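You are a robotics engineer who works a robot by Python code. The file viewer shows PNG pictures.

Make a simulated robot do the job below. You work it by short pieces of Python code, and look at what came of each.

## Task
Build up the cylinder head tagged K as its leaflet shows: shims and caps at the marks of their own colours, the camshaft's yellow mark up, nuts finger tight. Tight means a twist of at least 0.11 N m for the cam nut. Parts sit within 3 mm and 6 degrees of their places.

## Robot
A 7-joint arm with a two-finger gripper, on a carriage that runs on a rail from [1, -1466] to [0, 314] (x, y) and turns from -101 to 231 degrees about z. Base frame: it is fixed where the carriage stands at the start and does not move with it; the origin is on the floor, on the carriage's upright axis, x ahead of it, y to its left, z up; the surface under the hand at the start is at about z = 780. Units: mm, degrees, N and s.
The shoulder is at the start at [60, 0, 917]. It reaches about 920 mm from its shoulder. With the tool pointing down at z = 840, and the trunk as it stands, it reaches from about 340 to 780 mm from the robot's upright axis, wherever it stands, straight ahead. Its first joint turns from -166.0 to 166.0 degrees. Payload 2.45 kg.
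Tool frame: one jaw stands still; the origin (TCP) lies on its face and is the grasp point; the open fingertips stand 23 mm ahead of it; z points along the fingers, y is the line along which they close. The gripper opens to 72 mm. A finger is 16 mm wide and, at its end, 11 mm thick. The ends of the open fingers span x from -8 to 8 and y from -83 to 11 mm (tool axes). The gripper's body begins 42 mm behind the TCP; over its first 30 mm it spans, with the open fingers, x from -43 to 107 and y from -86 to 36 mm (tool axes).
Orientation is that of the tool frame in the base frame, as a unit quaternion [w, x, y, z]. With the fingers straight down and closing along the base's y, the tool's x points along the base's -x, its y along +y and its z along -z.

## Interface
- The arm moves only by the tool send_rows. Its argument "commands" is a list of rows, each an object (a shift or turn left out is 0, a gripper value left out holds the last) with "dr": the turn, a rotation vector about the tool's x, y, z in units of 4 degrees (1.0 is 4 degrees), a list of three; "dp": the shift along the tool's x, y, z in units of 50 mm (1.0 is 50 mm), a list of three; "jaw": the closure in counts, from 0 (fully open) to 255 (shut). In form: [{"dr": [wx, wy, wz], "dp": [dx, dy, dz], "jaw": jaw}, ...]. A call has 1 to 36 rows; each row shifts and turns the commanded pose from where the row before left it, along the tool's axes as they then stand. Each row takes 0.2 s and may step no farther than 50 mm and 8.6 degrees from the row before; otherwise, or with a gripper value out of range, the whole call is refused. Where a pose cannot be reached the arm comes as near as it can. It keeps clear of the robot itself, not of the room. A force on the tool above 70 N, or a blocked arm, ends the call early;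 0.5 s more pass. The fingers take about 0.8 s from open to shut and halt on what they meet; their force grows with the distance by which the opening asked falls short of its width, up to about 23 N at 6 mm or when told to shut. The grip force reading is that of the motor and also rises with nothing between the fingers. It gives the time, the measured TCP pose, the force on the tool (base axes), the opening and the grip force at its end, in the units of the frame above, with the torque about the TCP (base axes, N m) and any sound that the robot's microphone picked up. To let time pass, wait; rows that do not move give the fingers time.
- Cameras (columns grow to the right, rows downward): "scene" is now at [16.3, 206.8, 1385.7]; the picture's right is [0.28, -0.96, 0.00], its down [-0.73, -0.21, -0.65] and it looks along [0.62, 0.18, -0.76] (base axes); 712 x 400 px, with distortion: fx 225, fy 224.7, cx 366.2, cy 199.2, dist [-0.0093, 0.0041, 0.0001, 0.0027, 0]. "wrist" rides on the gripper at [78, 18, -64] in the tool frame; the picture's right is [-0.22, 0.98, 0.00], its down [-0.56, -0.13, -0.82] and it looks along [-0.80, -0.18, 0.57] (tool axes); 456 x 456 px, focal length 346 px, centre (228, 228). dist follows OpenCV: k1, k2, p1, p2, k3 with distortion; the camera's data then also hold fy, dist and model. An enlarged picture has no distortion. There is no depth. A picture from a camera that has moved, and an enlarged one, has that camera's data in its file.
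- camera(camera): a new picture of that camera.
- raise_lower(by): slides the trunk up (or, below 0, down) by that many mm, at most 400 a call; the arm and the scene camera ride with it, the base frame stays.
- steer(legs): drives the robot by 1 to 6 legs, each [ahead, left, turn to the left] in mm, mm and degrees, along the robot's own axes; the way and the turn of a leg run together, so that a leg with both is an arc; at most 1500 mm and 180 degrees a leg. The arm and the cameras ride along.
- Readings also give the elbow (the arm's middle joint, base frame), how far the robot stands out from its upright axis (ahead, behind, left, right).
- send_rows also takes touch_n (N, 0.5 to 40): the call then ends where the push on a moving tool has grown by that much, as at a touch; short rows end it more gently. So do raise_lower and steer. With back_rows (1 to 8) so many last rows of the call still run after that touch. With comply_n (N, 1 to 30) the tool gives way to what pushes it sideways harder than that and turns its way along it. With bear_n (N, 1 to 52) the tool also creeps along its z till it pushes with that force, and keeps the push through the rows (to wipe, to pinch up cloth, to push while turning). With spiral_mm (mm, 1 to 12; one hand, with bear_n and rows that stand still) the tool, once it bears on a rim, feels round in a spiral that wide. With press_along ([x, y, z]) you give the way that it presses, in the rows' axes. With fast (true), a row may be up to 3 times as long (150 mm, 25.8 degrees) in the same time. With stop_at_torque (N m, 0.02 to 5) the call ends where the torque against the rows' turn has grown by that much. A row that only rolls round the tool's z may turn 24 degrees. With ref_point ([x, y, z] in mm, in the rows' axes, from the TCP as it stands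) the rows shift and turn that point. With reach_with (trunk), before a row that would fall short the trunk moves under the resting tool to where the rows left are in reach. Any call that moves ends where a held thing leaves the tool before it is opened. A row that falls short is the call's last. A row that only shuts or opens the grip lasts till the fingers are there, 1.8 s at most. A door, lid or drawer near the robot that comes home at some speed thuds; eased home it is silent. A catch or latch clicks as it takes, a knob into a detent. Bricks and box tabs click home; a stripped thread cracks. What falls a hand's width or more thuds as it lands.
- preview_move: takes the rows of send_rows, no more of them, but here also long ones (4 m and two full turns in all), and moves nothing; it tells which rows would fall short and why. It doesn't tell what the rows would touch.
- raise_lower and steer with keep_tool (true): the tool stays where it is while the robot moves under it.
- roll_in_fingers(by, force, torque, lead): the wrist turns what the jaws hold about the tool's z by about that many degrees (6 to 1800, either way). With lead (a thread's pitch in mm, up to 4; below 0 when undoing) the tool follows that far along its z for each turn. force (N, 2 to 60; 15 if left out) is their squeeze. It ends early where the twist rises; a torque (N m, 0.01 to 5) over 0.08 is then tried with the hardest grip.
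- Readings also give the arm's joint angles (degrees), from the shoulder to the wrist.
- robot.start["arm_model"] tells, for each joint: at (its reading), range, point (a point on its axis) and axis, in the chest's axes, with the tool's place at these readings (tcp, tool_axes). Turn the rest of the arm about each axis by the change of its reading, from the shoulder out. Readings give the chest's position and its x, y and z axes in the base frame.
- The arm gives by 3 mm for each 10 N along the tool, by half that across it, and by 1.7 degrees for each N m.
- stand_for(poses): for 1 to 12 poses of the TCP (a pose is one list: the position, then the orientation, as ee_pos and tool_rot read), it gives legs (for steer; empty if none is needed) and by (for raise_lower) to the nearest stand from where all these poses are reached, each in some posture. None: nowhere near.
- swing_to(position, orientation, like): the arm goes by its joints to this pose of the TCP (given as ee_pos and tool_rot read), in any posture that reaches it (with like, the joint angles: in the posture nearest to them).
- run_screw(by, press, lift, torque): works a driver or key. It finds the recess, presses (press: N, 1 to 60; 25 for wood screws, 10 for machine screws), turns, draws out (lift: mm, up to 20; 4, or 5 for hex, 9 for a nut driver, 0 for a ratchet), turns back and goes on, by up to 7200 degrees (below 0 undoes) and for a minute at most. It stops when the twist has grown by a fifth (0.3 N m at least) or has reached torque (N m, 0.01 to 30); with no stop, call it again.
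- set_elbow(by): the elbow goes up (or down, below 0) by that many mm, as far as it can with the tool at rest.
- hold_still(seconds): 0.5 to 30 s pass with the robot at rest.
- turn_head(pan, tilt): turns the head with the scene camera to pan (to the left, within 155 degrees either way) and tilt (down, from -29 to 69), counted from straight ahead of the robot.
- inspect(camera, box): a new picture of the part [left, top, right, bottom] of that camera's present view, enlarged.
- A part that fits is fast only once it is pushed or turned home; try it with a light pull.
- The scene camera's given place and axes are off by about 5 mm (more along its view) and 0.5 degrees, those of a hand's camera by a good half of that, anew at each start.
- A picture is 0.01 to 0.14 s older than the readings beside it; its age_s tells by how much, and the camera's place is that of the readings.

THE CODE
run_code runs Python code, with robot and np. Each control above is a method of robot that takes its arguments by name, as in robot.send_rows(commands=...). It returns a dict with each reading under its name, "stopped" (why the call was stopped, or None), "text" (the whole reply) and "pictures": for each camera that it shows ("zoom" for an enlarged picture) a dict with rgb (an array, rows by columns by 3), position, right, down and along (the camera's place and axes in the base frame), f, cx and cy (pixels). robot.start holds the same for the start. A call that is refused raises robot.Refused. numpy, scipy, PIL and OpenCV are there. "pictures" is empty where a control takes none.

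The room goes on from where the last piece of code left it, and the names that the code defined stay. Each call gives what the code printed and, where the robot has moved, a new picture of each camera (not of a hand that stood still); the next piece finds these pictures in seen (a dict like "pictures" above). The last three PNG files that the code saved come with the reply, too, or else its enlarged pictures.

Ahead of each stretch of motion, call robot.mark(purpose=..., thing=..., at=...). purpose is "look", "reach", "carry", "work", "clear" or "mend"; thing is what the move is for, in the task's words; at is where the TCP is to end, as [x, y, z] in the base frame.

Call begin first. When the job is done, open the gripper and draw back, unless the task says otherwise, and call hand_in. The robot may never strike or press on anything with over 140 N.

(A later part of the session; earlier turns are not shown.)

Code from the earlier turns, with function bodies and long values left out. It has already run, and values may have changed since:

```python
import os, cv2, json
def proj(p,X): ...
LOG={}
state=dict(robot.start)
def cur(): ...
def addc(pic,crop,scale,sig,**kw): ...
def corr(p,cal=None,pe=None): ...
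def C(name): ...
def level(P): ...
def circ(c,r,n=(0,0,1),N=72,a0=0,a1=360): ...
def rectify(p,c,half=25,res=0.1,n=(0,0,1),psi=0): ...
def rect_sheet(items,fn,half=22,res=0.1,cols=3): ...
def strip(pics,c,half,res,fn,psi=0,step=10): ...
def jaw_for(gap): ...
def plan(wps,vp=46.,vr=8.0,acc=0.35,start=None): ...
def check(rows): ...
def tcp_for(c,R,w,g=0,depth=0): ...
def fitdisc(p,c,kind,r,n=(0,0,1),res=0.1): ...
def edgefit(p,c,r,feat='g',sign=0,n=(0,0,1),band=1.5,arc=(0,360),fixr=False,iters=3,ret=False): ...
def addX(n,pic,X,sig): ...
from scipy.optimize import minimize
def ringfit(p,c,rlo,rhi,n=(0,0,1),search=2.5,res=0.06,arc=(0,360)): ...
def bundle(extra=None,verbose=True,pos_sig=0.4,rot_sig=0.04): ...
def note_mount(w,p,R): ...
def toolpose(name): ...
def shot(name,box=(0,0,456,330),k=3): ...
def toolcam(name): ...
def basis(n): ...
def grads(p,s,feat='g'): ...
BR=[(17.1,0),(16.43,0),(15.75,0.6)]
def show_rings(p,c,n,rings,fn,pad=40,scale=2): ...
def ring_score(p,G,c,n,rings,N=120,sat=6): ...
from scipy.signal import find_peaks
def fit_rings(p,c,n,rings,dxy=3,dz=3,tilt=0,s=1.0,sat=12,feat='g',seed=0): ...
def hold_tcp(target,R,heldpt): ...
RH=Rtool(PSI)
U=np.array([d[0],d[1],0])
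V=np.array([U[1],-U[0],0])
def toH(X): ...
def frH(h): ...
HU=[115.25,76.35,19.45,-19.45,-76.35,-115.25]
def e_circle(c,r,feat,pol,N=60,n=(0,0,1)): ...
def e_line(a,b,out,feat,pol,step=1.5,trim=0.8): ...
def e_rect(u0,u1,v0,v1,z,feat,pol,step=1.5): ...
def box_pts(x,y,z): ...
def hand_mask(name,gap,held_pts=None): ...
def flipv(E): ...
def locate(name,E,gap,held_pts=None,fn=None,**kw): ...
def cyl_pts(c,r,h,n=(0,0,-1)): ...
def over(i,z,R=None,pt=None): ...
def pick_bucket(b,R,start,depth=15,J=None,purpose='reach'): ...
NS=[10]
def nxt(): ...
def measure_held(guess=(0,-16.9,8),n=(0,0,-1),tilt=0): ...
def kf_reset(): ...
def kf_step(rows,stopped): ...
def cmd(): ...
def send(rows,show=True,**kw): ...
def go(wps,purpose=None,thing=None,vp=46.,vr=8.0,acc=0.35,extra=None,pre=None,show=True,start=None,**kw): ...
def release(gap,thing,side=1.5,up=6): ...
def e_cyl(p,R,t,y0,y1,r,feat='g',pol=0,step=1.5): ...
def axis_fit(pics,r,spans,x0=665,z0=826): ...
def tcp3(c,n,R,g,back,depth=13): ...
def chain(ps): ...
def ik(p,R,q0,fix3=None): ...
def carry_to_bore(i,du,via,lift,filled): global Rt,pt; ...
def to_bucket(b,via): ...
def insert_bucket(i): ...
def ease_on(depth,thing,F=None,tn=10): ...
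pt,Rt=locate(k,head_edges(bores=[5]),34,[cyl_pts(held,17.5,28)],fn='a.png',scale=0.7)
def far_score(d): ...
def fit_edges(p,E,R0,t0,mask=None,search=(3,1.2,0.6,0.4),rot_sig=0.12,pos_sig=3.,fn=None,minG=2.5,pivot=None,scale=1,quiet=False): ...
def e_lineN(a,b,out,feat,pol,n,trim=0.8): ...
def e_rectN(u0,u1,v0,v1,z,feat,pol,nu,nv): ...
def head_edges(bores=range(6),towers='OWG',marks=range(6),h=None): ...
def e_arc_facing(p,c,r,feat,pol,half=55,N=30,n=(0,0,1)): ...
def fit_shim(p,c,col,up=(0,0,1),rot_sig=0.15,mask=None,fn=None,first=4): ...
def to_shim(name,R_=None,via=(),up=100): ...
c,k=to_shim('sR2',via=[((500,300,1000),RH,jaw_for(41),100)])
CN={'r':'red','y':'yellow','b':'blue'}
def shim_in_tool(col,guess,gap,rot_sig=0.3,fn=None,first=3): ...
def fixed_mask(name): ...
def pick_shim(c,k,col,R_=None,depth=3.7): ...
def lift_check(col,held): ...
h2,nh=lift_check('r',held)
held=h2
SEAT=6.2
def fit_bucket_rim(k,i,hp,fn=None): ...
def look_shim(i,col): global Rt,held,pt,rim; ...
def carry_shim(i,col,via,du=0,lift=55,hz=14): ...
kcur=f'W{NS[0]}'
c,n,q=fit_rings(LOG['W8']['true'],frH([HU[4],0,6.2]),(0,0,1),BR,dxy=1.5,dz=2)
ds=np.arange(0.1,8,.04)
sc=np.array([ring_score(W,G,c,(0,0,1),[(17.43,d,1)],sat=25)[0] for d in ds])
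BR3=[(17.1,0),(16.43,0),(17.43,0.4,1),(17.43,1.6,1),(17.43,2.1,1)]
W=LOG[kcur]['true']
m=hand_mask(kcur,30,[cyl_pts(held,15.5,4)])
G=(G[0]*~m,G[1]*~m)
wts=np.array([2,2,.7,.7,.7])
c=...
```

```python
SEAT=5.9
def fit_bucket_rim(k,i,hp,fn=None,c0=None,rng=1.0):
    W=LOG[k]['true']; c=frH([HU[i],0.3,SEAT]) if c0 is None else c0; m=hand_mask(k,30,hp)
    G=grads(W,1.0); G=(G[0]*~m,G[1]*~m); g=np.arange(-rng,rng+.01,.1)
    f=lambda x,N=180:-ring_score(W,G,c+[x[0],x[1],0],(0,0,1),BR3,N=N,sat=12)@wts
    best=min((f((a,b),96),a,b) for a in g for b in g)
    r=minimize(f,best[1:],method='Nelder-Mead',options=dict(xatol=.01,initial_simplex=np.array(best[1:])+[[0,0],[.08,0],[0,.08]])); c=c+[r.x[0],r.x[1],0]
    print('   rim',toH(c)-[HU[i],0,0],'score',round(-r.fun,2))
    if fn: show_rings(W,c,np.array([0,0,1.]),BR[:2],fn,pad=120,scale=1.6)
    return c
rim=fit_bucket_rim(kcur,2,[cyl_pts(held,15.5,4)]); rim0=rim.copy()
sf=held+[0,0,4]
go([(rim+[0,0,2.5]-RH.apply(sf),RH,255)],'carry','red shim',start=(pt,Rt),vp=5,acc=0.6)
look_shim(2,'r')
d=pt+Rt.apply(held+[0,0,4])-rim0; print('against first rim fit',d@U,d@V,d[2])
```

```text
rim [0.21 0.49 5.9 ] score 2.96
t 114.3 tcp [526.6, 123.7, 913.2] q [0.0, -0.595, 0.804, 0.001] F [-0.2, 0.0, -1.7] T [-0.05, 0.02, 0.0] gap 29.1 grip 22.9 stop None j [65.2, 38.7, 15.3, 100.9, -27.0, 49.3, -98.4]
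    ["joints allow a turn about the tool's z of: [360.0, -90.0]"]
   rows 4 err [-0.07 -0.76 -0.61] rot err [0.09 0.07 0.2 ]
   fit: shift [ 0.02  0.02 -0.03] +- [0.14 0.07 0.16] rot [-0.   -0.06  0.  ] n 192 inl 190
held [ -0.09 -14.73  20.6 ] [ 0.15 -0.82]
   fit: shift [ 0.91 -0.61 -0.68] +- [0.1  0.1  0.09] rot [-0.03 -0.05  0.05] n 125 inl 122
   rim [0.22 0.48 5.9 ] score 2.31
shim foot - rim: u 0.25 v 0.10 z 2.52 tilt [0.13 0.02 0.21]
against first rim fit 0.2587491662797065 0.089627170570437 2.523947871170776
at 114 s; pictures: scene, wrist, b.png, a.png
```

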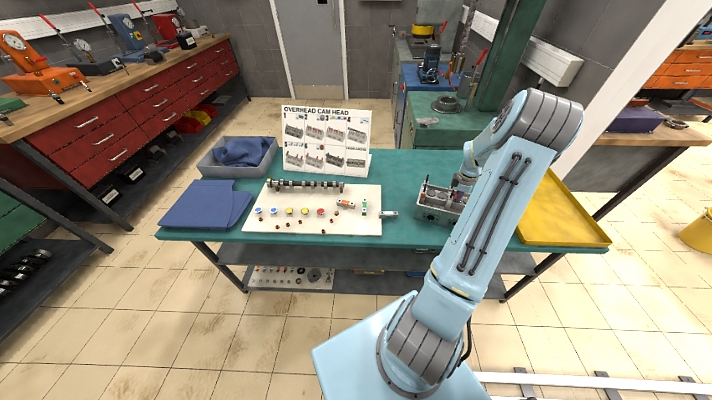

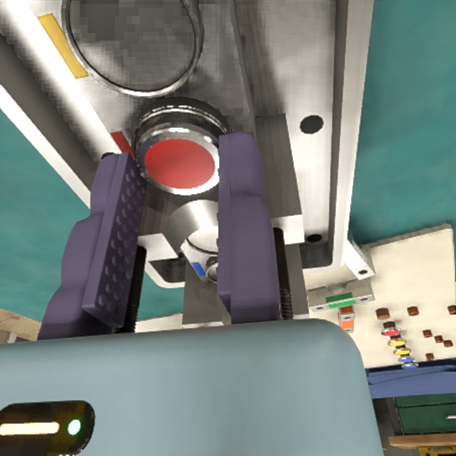

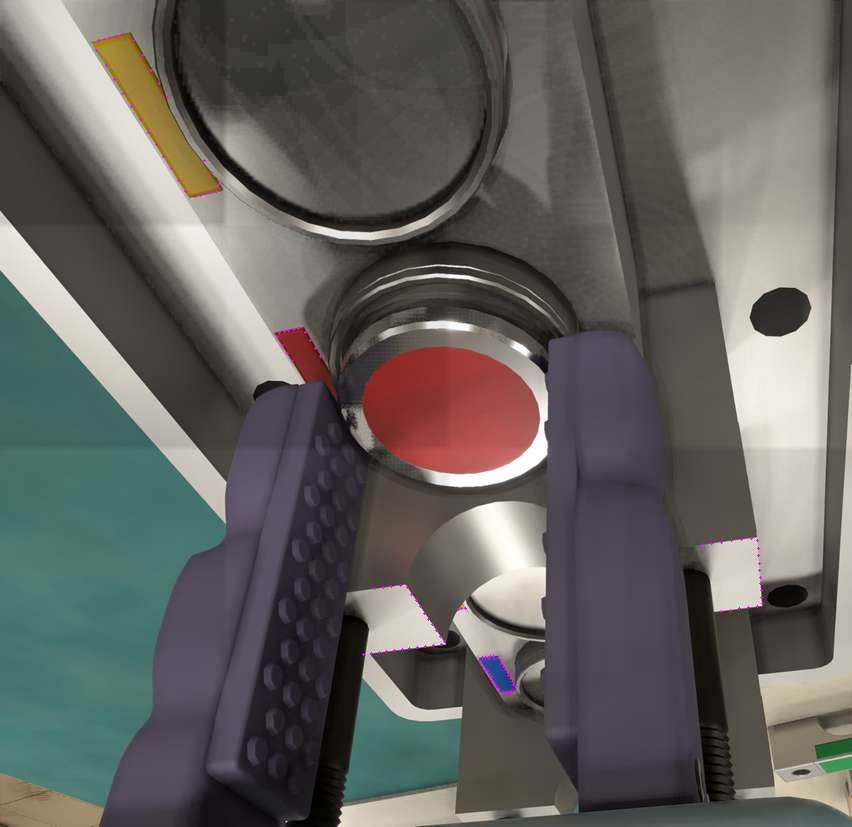

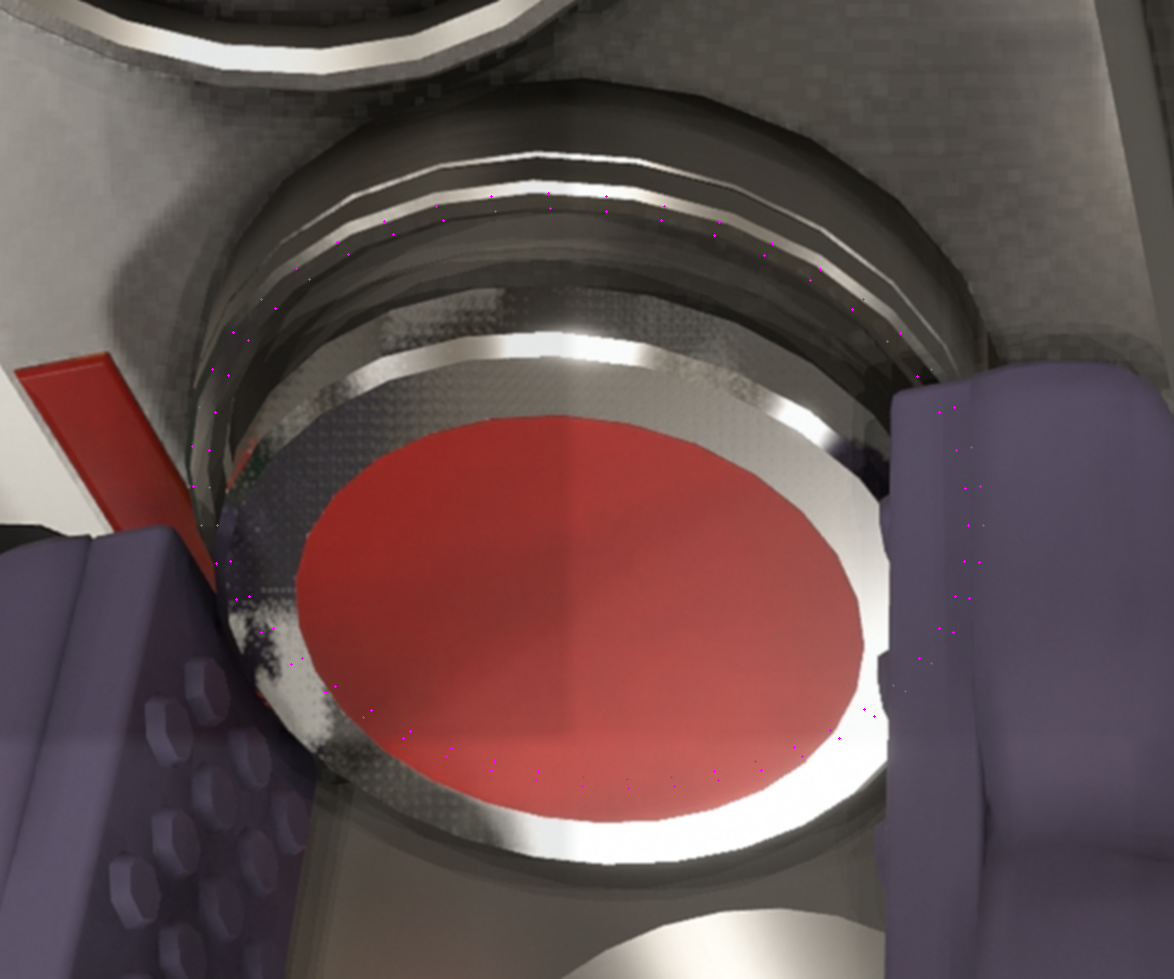

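```python
sf=held+[0,0,4]
r=go([(rim+[0,0,-1.4]-Rt.apply(sf),Rt,255)],'carry','red shim',start=(pt,Rt),vp=1.6,acc=0.9,touch_n=3)
def let_go_shim(i,col,gap=37):
    J=jaw_for(gap); p,R=cmd(); robot.mark(purpose='clear',thing=CN[col]+' shim',at=[round(float(v),1) for v in p+[0,0,9]])
    send([{'jaw':J,'dp':[0,0.7/50,0]},{'dp':[0,0.8/50,-1/50],'jaw':J},{'dp':[0,0,-8/50]}])
    k=nxt(); shot(k,(0,0,340,330),k=5)
    locate(k,head_edges(bores=[]),gap)
    W=LOG[k]['true']; c,n=fit_shim(W,frH([HU[i],0.3,SEAT+2]),col,rot_sig=3,mask=hand_mask(k,gap),fn='a.png',first=2.5)
    print('shim',toH(c)-[HU[i],0,0],'tilt',np.degrees(np.arcsin([n@U,n@V])))
let_go_shim(2,'r')
```

```text
t 115.4 tcp [526.8, 123.8, 909.8] q [0.0, -0.592, 0.806, 0.002] F [-0.3, 0.6, -0.5] T [-0.01, -0.05, 0.02] gap 29.1 grip 22.5 stop None j [65.1, 39.1, 15.1, 101.0, -26.9, 48.7, -97.7]
    ["joints allow a turn about the tool's z of: [360.0, -100.0]"]
   rows 4 err [ 0.12 -0.58 -0.1 ] rot err [ 0.05  0.11 -0.42]
t 116.6 tcp [526.6, 124.4, 919.6] q [0.0, -0.592, 0.806, 0.002] F [0.8, 0.2, 0.3] T [0.05, 0.0, -0.03] gap 37.6 grip 0.0 stop None j [65.3, 38.1, 15.4, 101.1, -26.9, 49.8, -98.2]
    ["joints allow a turn about the tool's z of: [360.0, -90.0]"]
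   fit: shift [ 1.37 -0.52 -0.75] +- [0.11 0.1  0.09] rot [0.04 0.05 0.08] n 151 inl 145
   fit: shift [-0.06 -0.07  0.09] +- [0.11 0.11 0.17] rot [ 0.01 -0.01  0.  ] n 195 inl 182
shim [0.1  1.11 7.79] tilt [-0.09 -0.1 ]
at 117 s; pictures: scene, wrist, a.png
```

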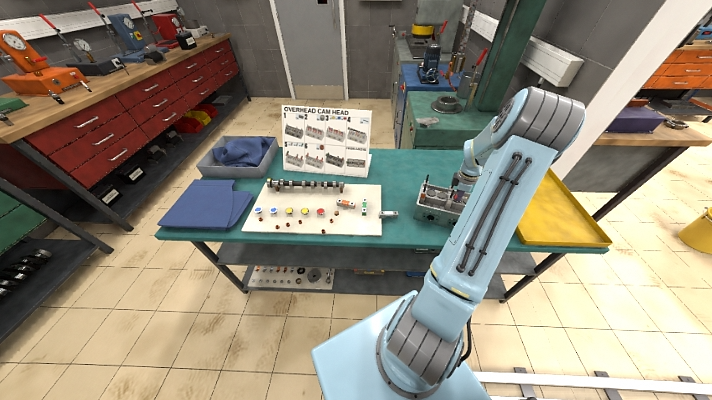

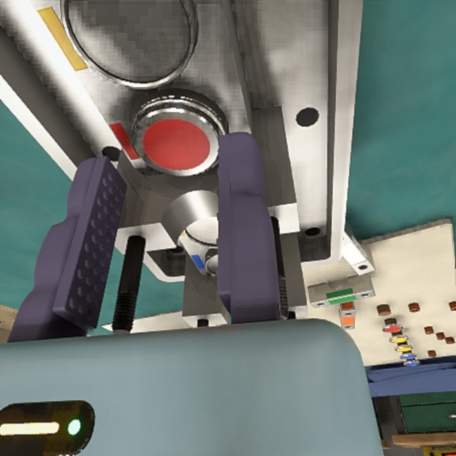

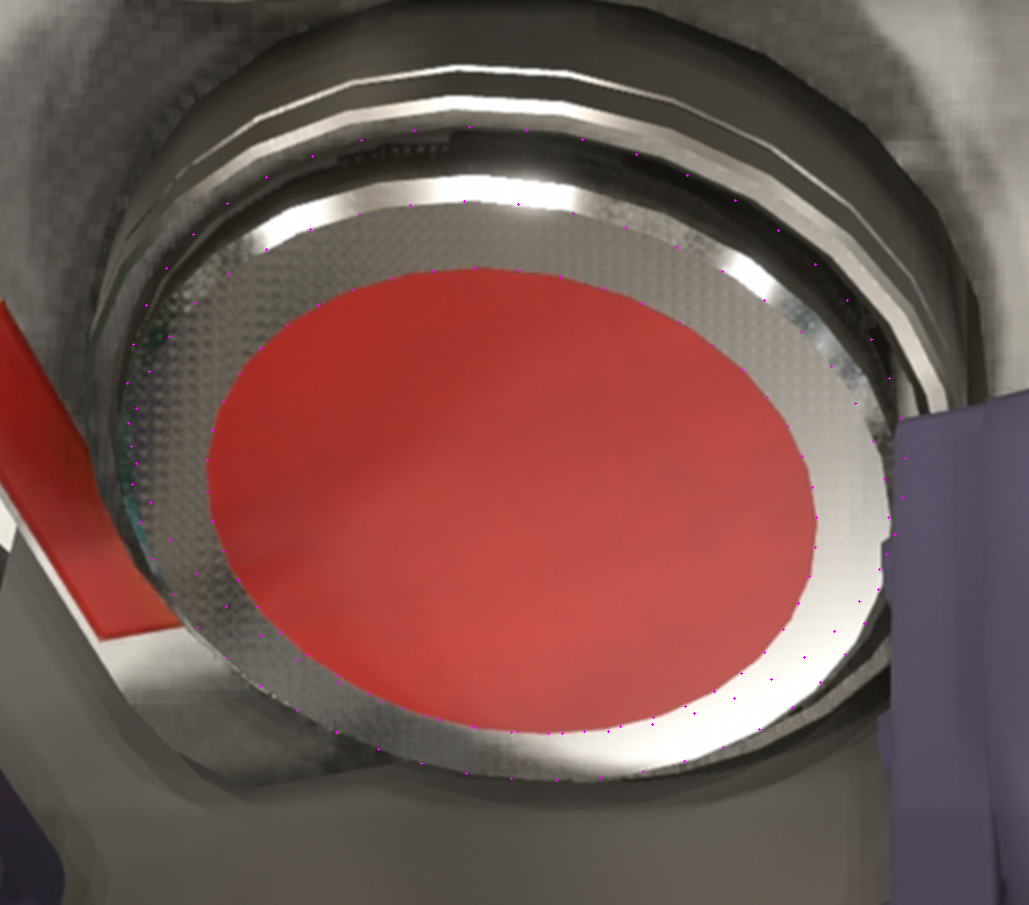

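```python
def pick_shim(c,k,col,R_=None,depth=4.1):
    R_=R_ or RH; J=jaw_for(41); th=CN[col]+' shim'
    go([(tcp_for(c,R_,31,2.2,-3),R_,J,5),(tcp_for(c,R_,31,0.5,depth),R_,J)],'reach',th,start=toolpose(k),vp=14,acc=0.5,extra=[{'jaw':255}])
    h,n=shim_in_tool(col,(0,-14.75,20),31,rot_sig=1.5,fn='a.png'); print('held',h,np.degrees(np.arcsin(n[:2])))
    assert 28<state['finger_gap']<31.5 and 18.4<h[2]<21.0 and abs(h[0])<3 and np.abs(n[:2]).max()<0.04
    return h,n
c,k=to_shim('sR1',via=[((515,340,1000),RH,jaw_for(41),100)],up=85)
held,nh=pick_shim(c,k,'r')
carry_shim(5,'r',(505,330,1005),du=+2)
```

```text
t 120.4 tcp [507.8, 651.3, 849.2] q [-0.001, -0.595, 0.804, 0.0] F [-0.2, -0.1, 0.2] T [0.0, 0.02, -0.03] gap 40.3 grip 0.2 stop None j [6.5, 48.5, 16.4, 94.8, -31.3, 46.1, -35.2]
    ["joints allow a turn about the tool's z of: [330.0, -160.0]"]
   rows 17 err [-1.15  0.52 -2.21] rot err [-0.07  0.09  0.2 ]
   fit: shift [-0.13 -0.12  0.21] +- [0.06 0.06 0.12] rot [ 0.02 -0.01 -0.  ] n 226 inl 225
W36 [525.55 645.18 805.85] [-1.07 -0.13 -0.56]
t 122.2 tcp [509.4, 649.0, 825.4] q [0.0, -0.592, 0.806, 0.0] F [0.2, 0.3, 0.2] T [0.0, 0.01, -0.05] gap 29.5 grip 22.9 stop None j [6.3, 50.9, 15.5, 94.8, -31.2, 43.0, -33.6]
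    ["joints allow a turn about the tool's z of: [330.0, -160.0]"]
   rows 5 err [-0.87 -0.91  0.65] rot err [ 0.    0.   -0.22]
   fit: shift [ 0.02  0.01 -0.  ] +- [0.16 0.08 0.18] rot [ 0.05 -0.11  0.  ] n 185 inl 179
held [ -0.97 -14.9   19.73] [ 0.26 -0.89]
t 127.4 tcp [487.1, -3.5, 924.6] q [0.001, -0.592, 0.806, -0.001] F [0.1, -0.1, 1.2] T [0.0, -0.01, 0.02] gap 29.5 grip 23.0 stop None j [77.8, 41.1, 14.3, 93.1, -27.4, 55.4, -115.3]
    ["joints allow a turn about the tool's z of: [360.0, -70.0]"]
   rows 23 err [ 0.58 -0.35  0.18] rot err [-0.02 -0.16 -0.22]
   fit: shift [-0.04 -0.02  0.05] +- [0.15 0.08 0.17] rot [ 0.02 -0.06  0.  ] n 187 inl 181
held [ -0.93 -14.89  19.68] [ 0.25 -0.84]
   fit: shift [ 1.12 -0.05 -0.1 ] +- [0.09 0.07 0.12] rot [-0.04  0.05  0.01] n 144 inl 135
   rim [0.24 0.37 5.9 ] score 0.9
shim foot - rim: u 2.18 v -0.87 z 15.07 tilt [ 0.06  0.04 -0.29]
at 127 s; pictures: scene, wrist, b.png, a.png
```

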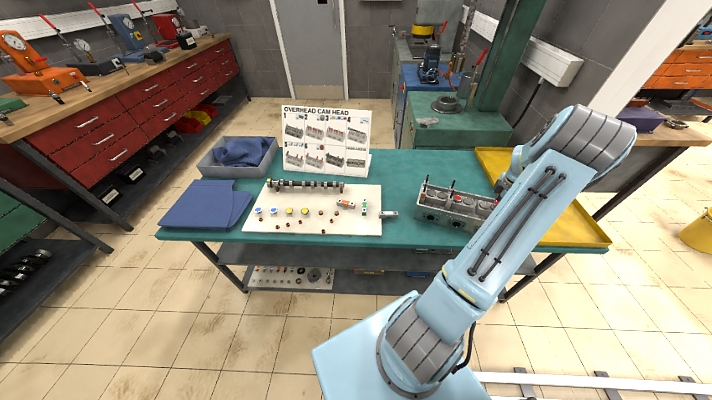

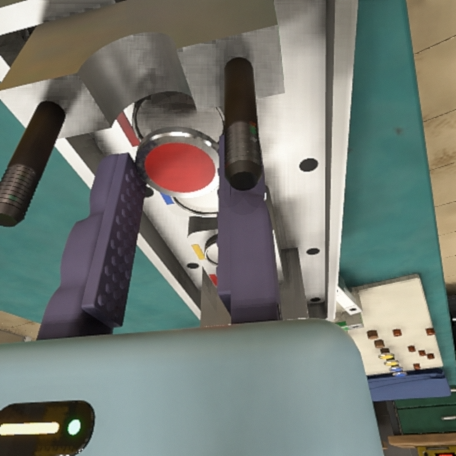

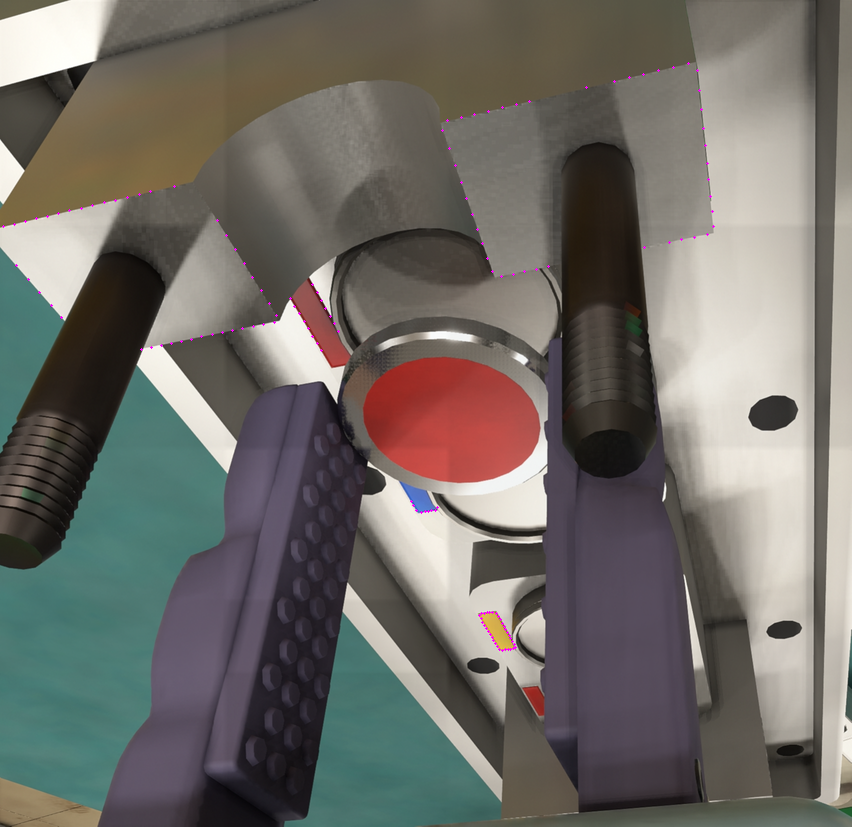

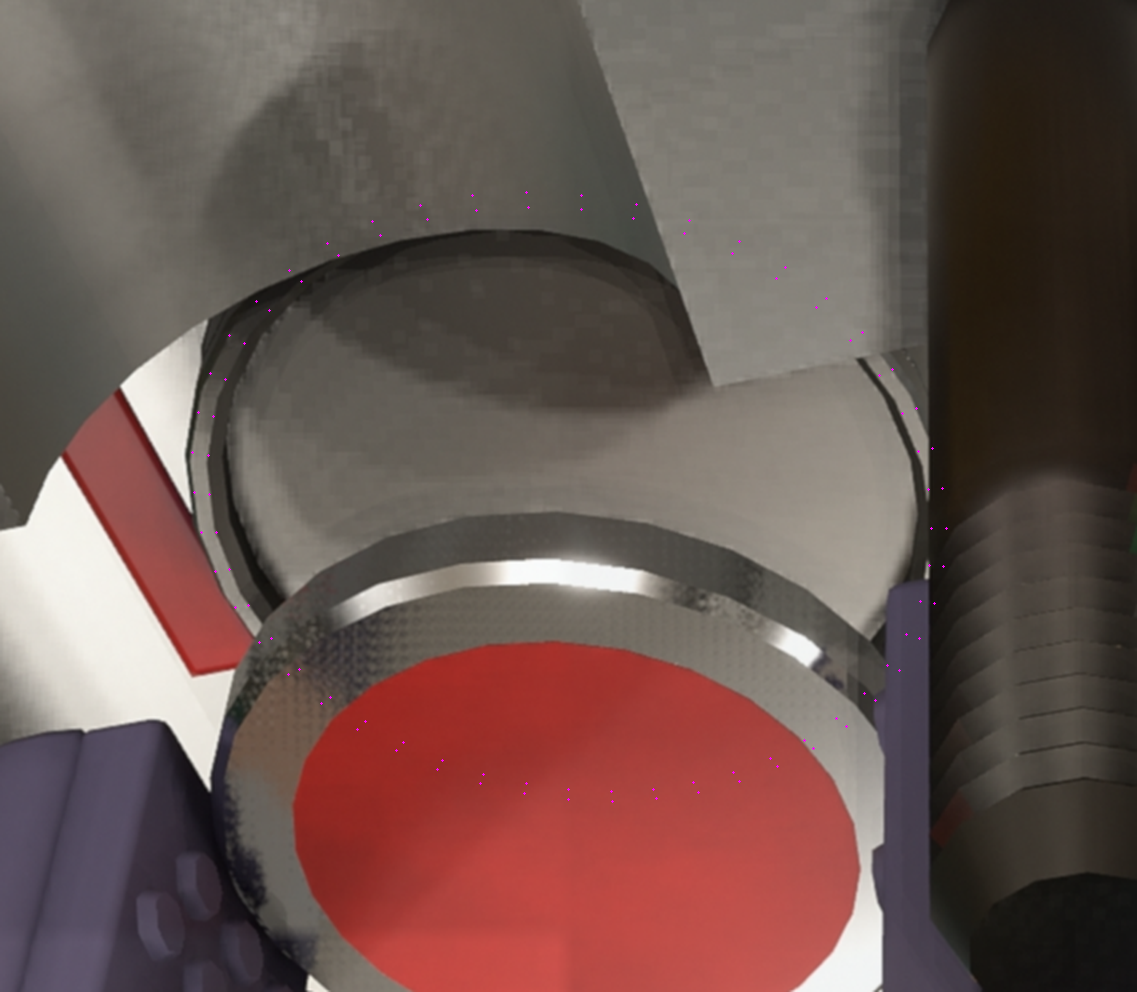

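```python
def place_shim(i,col):
    sf=held+[0,0,4]; zf=-max(0,min(1.4,sf[2]-23-0.3)); zf=max(zf,23.3-sf[2]); aim=rim-0.25*V
    go([(aim+[0,0,4.5]-Rt.apply(sf),Rt,255,2.5),(aim+[0,0,zf]-Rt.apply(sf),Rt,255)],'carry',CN[col]+' shim',start=(pt,Rt),vp=3.5,acc=0.45,touch_n=3)
    let_go_shim(i,col)
place_shim(5,'r')
```

```text
t 129.1 tcp [486.7, -6.0, 908.6] q [0.0, -0.592, 0.806, 0.0] F [0.2, 1.1, -0.2] T [0.0, 0.0, 0.01] gap 29.5 grip 22.5 stop None j [77.8, 42.6, 14.0, 93.2, -27.3, 53.5, -114.6]
    ["joints allow a turn about the tool's z of: [360.0, -80.0]"]
   rows 7 err [ 0.53 -1.22 -1.4 ] rot err [-0.06 -0.04  0.07]
t 130.4 tcp [484.1, -4.4, 917.7] q [0.0, -0.594, 0.804, 0.001] F [0.4, 0.0, 0.0] T [-0.01, 0.0, 0.02] gap 36.2 grip 0.0 stop None j [78.0, 41.6, 14.2, 93.4, -27.4, 54.5, -115.4]
    ["joints allow a turn about the tool's z of: [360.0, -70.0]"]
   fit: shift [ 0.69  0.51 -1.02] +- [0.08 0.07 0.12] rot [ 0.02 -0.06  0.  ] n 159 inl 149
   fit: shift [-0.02 -0.03  0.04] +- [0.1  0.1  0.15] rot [ 0.05  0.   -0.  ] n 160 inl 153
shim [0.23 0.95 7.74] tilt [-0.1  -0.02]
at 130 s; pictures: scene, wrist, a.png
```

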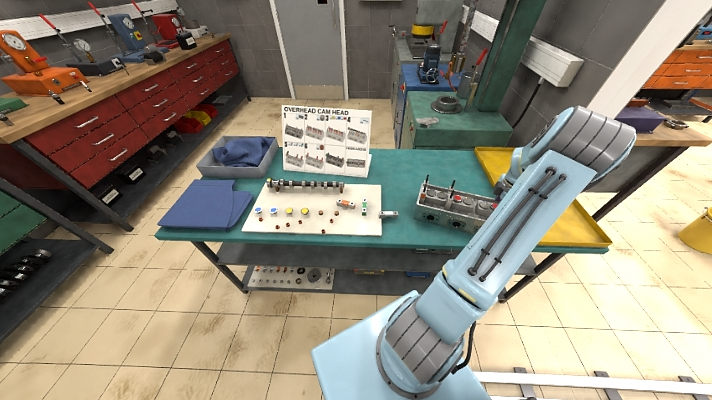

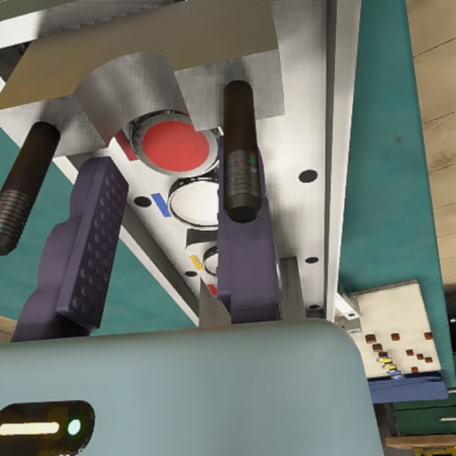

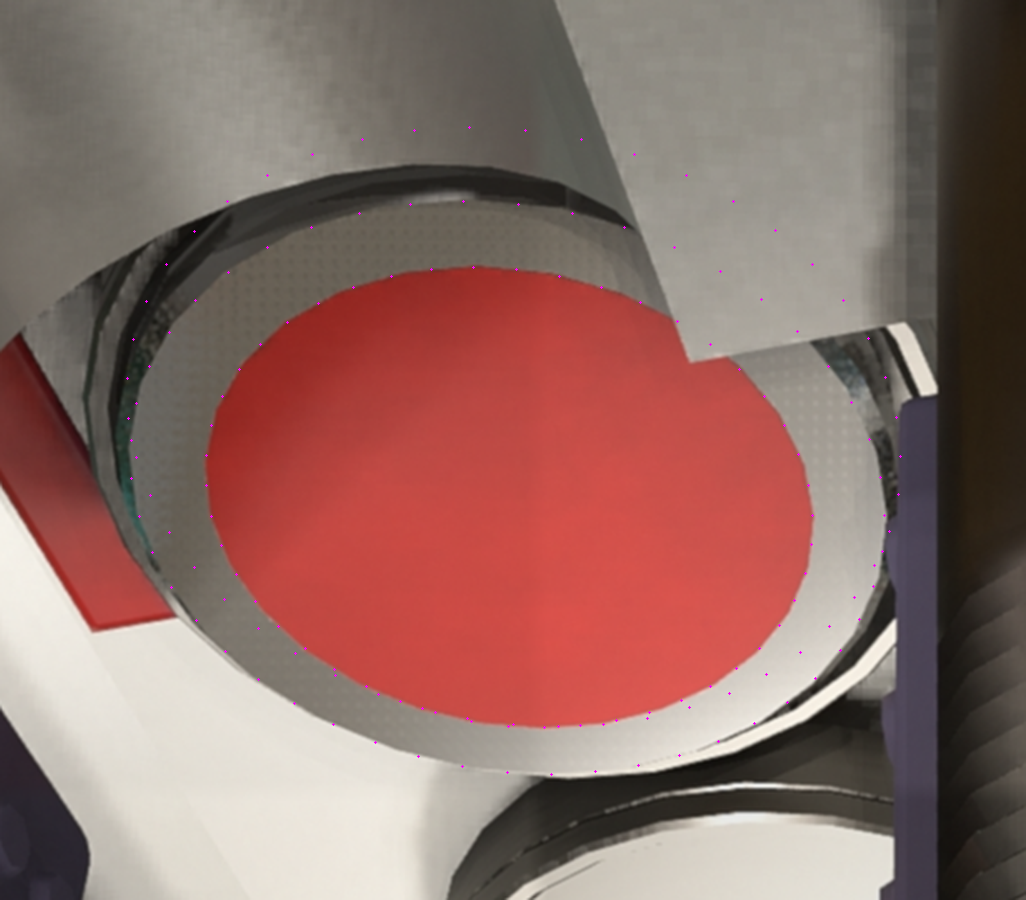

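```python
c,k=to_shim('sY2',via=[((505,330,1005),RH,jaw_for(41),100)],up=90)
held,nh=pick_shim(c,k,'y',depth=3.8)
carry_shim(3,'y',(512,360,1003))
```

```text
t 135.0 tcp [510.6, 713.7, 852.6] q [0.0, -0.594, 0.804, 0.001] F [-0.7, 0.3, -0.4] T [0.01, 0.05, 0.0] gap 40.5 grip 0.0 stop None j [1.7, 52.6, 18.0, 84.8, -34.0, 53.4, -33.1]
    ["joints allow a turn about the tool's z of: [320.0, -150.0]"]
   rows 21 err [ 1.73 -1.09  1.16] rot err [0.09 0.07 0.1 ]
   fit: shift [-0.14 -0.15  0.28] +- [0.06 0.07 0.12] rot [ 0.03  0.01 -0.  ] n 228 inl 226
W40 [526.44 709.52 805.67] [-0.1   0.2  -0.77]
t 136.6 tcp [509.0, 714.4, 825.3] q [0.003, -0.595, 0.804, -0.004] F [-0.1, -0.4, 0.2] T [0.01, -0.03, 0.01] gap 29.5 grip 22.8 stop None j [1.0, 54.9, 17.0, 85.4, -34.1, 49.5, -30.8]
    ["joints allow a turn about the tool's z of: [320.0, -160.0]"]
   rows 5 err [-2.16  0.16  0.43] rot err [-0.16 -0.55  0.2 ]
   fit: shift [ 0.03  0.02 -0.02] +- [0.15 0.07 0.16] rot [ 0.07 -0.06 -0.  ] n 189 inl 183
held [ -0.21 -14.89  19.  ] [-0.39 -0.31]
t 141.7 tcp [515.1, 86.8, 925.0] q [0.0, -0.595, 0.804, 0.001] F [0.2, -0.1, 0.4] T [0.02, -0.03, -0.01] gap 29.5 grip 23.0 stop None j [69.9, 38.4, 16.2, 99.2, -27.9, 51.7, -103.0]
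    ["joints allow a turn about the tool's z of: [360.0, -90.0]"]
   rows 23 err [ 0.62 -0.39  1.32] rot err [0.09 0.07 0.2 ]
   fit: shift [-0.03 -0.01  0.02] +- [0.14 0.07 0.16] rot [ 0.07 -0.08 -0.  ] n 192 inl 189
held [ -0.14 -14.86  18.93] [-0.42 -0.29]
   fit: shift [ 0.91 -0.07 -1.91] +- [0.18 0.19 0.22] rot [-0.02 -0.06  0.06] n 104 inl 102
   rim [-0.58  0.37  5.9 ] score 2.86
shim foot - rim: u 1.54 v 0.00 z 15.09 tilt [ 0.06 -0.03  0.01]
at 142 s; pictures: scene, wrist, b.png, a.png
```

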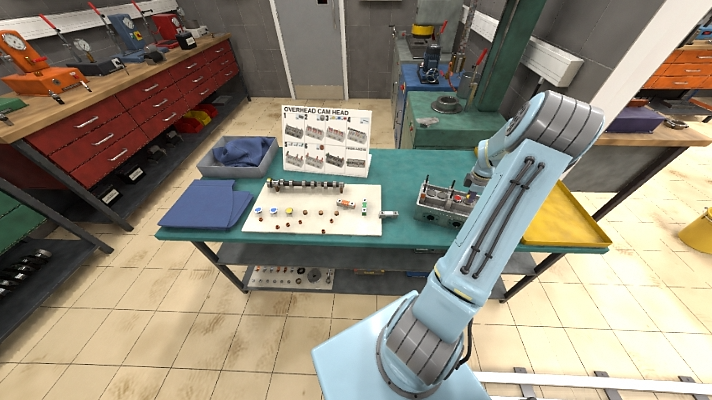

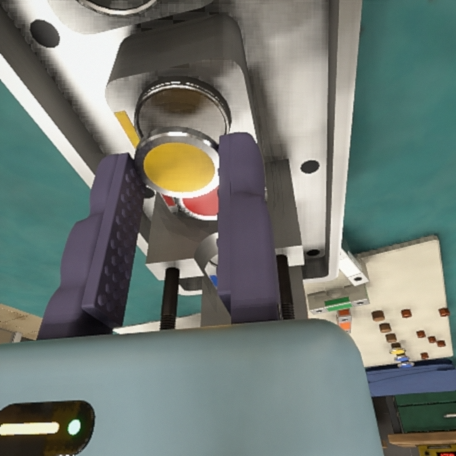

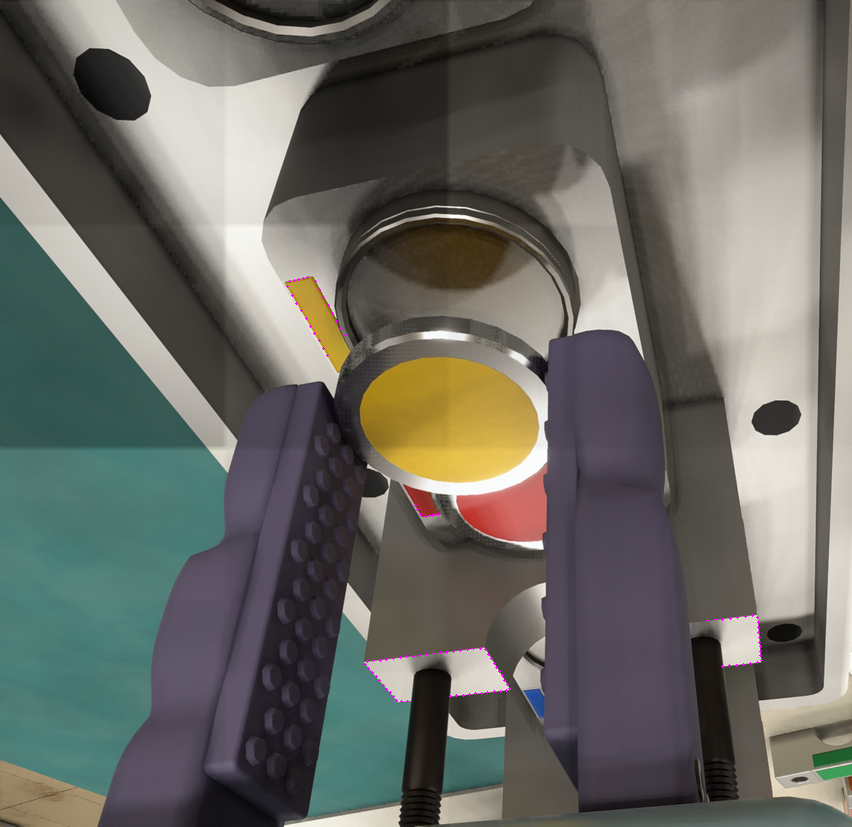

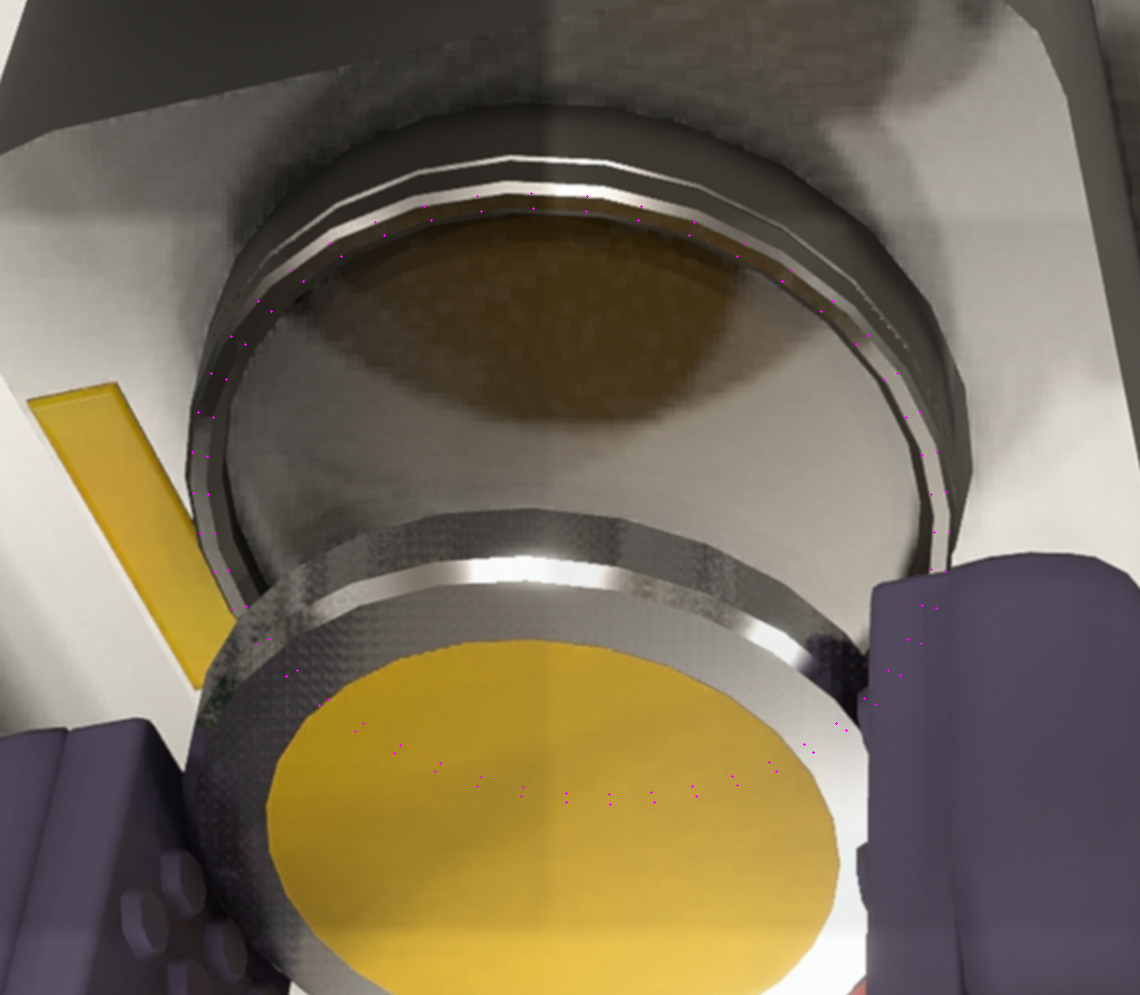

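```python
place_shim(3,'y')
```

```text
t 143.1 tcp [512.8, 85.7, 909.6] q [0.001, -0.594, 0.805, 0.001] F [-0.7, -0.1, 2.7] T [-0.01, -0.03, -0.06] gap 29.5 grip 22.3 stop None j [70.7, 39.9, 17.0, 99.9, -29.0, 49.7, -101.3]
    ["joints allow a turn about the tool's z of: [360.0, -90.0]"]
   rows 6 err [-1.65 -0.93 -0.38] rot err [0.1  0.   0.03]
t 144.4 tcp [511.5, 86.8, 918.2] q [0.001, -0.594, 0.805, 0.0] F [-0.2, -1.0, -0.1] T [0.0, 0.03, -0.03] gap 36.4 grip 0.0 stop None j [71.0, 38.8, 17.3, 100.0, -28.9, 50.7, -101.8]
    ["joints allow a turn about the tool's z of: [360.0, -90.0]"]
   fit: shift [ 0.98 -2.37 -0.96] +- [0.16 0.18 0.21] rot [-0.02  0.03  0.09] n 141 inl 138
   fit: shift [-0.03 -0.04  0.04] +- [0.1  0.11 0.16] rot [-0.03 -0.03 -0.  ] n 198 inl 181
shim [-0.48  0.32  7.81] tilt [-0.02 -0.11]
at 144 s; pictures: scene, wrist, a.png
```

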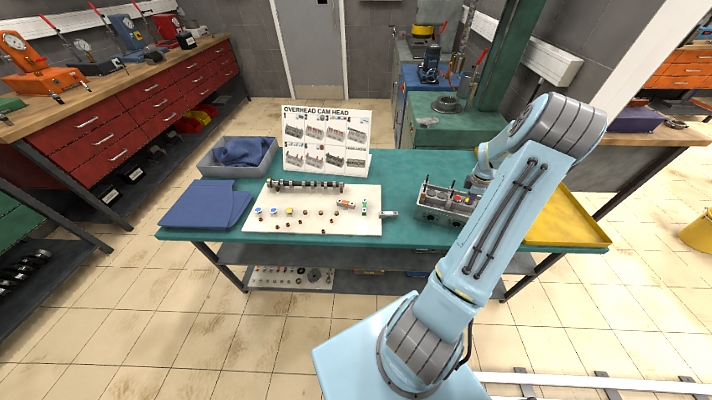

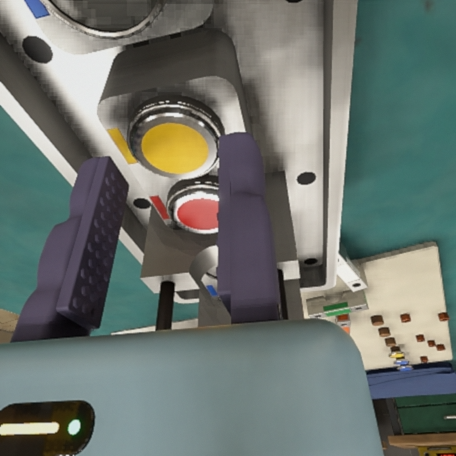

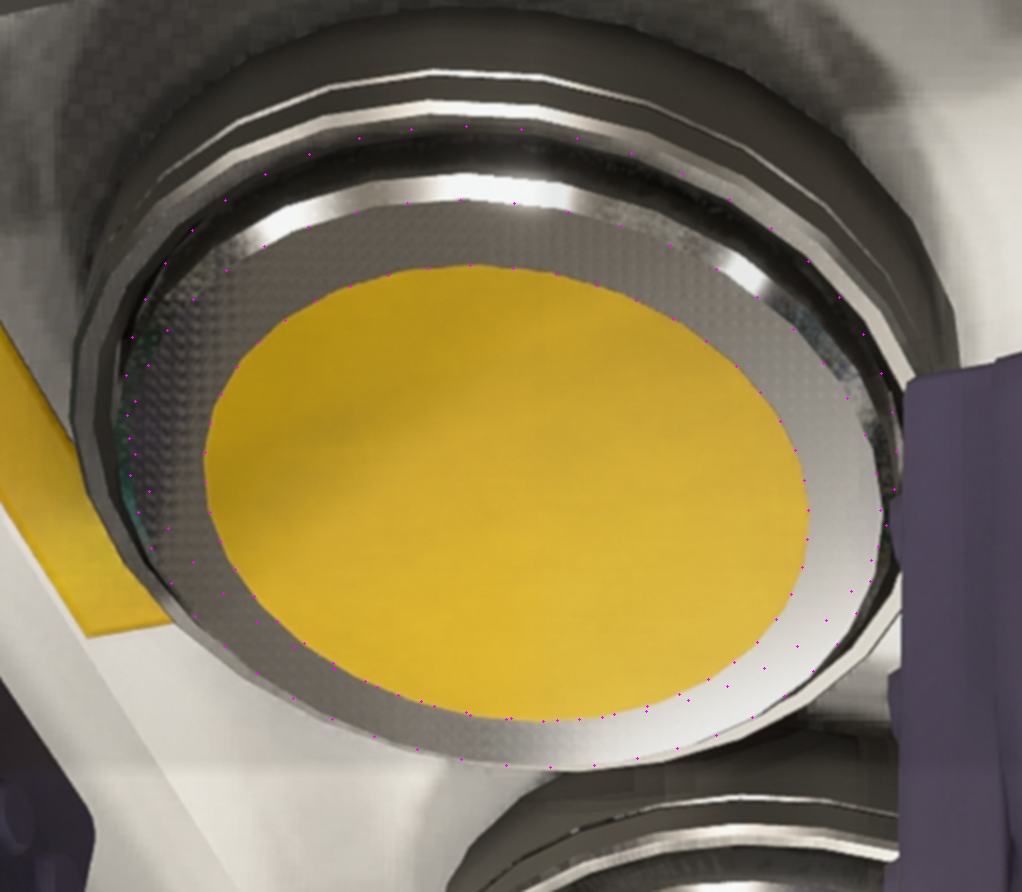

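```python
c,k=to_shim('sY1',via=[((512,360,1003),RH,jaw_for(41),100)],up=90)
held,nh=pick_shim(c,k,'y',depth=3.8)
carry_shim(1,'y',(525,420,1000),du=+2)
```

```text
t 149.0 tcp [508.3, 779.0, 850.2] q [-0.001, -0.594, 0.804, 0.0] F [0.2, -0.1, 1.0] T [0.0, 0.01, -0.04] gap 40.4 grip 0.0 stop None j [-4.0, 57.8, 18.4, 73.1, -36.2, 61.0, -32.6]
    ["joints allow a turn about the tool's z of: [300.0, -150.0]"]
   rows 21 err [-0.6   0.21 -1.26] rot err [-0.07  0.09  0.1 ]
   fit: shift [-0.17 -0.18  0.31] +- [0.06 0.07 0.12] rot [ 0.02 -0.01 -0.  ] n 227 inl 226
W44 [526.99 773.06 805.83] [ 0.41 -0.26 -0.62]
t 150.9 tcp [510.7, 778.1, 826.0] q [0.001, -0.594, 0.805, 0.001] F [0.7, -0.3, 0.4] T [0.02, 0.01, 0.03] gap 29.7 grip 22.1 stop None j [-4.0, 60.0, 18.0, 72.9, -36.0, 58.5, -31.6]
    ["joints allow a turn about the tool's z of: [300.0, -150.0]"]
   rows 5 err [-1.01  0.31  0.97] rot err [ 0.16 -0.02  0.04]
   fit: shift [ 0.09  0.04 -0.08] +- [0.15 0.08 0.17] rot [ 0.05  0.01 -0.  ] n 187 inl 182
held [ -0.62 -14.84  19.73] [ 0.06 -0.45]
t 155.8 tcp [544.1, 180.4, 924.1] q [0.001, -0.594, 0.805, 0.001] F [-0.8, -0.1, 0.0] T [-0.04, 0.01, -0.01] gap 29.7 grip 22.7 stop None j [61.3, 37.6, 18.9, 101.8, -29.9, 50.6, -89.8]
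    ["joints allow a turn about the tool's z of: [360.0, -100.0]"]
   rows 22 err [ 0.79  0.19 -0.31] rot err [ 0.16 -0.02  0.04]
   fit: shift [-0.09 -0.04  0.09] +- [0.15 0.07 0.17] rot [ 0.07 -0.17  0.  ] n 186 inl 182
held [ -0.69 -14.89  19.82] [ 0.16 -0.41]
   fit: shift [ 0.87 -0.24  0.26] +- [0.07 0.05 0.11] rot [-0.04  0.03 -0.07] n 185 inl 178
   rim [-0.38  0.45  5.9 ] score 0.78
shim foot - rim: u 3.14 v -1.06 z 13.40 tilt [0.09 0.06 0.  ]
at 156 s; pictures: scene, wrist, b.png, a.png
```

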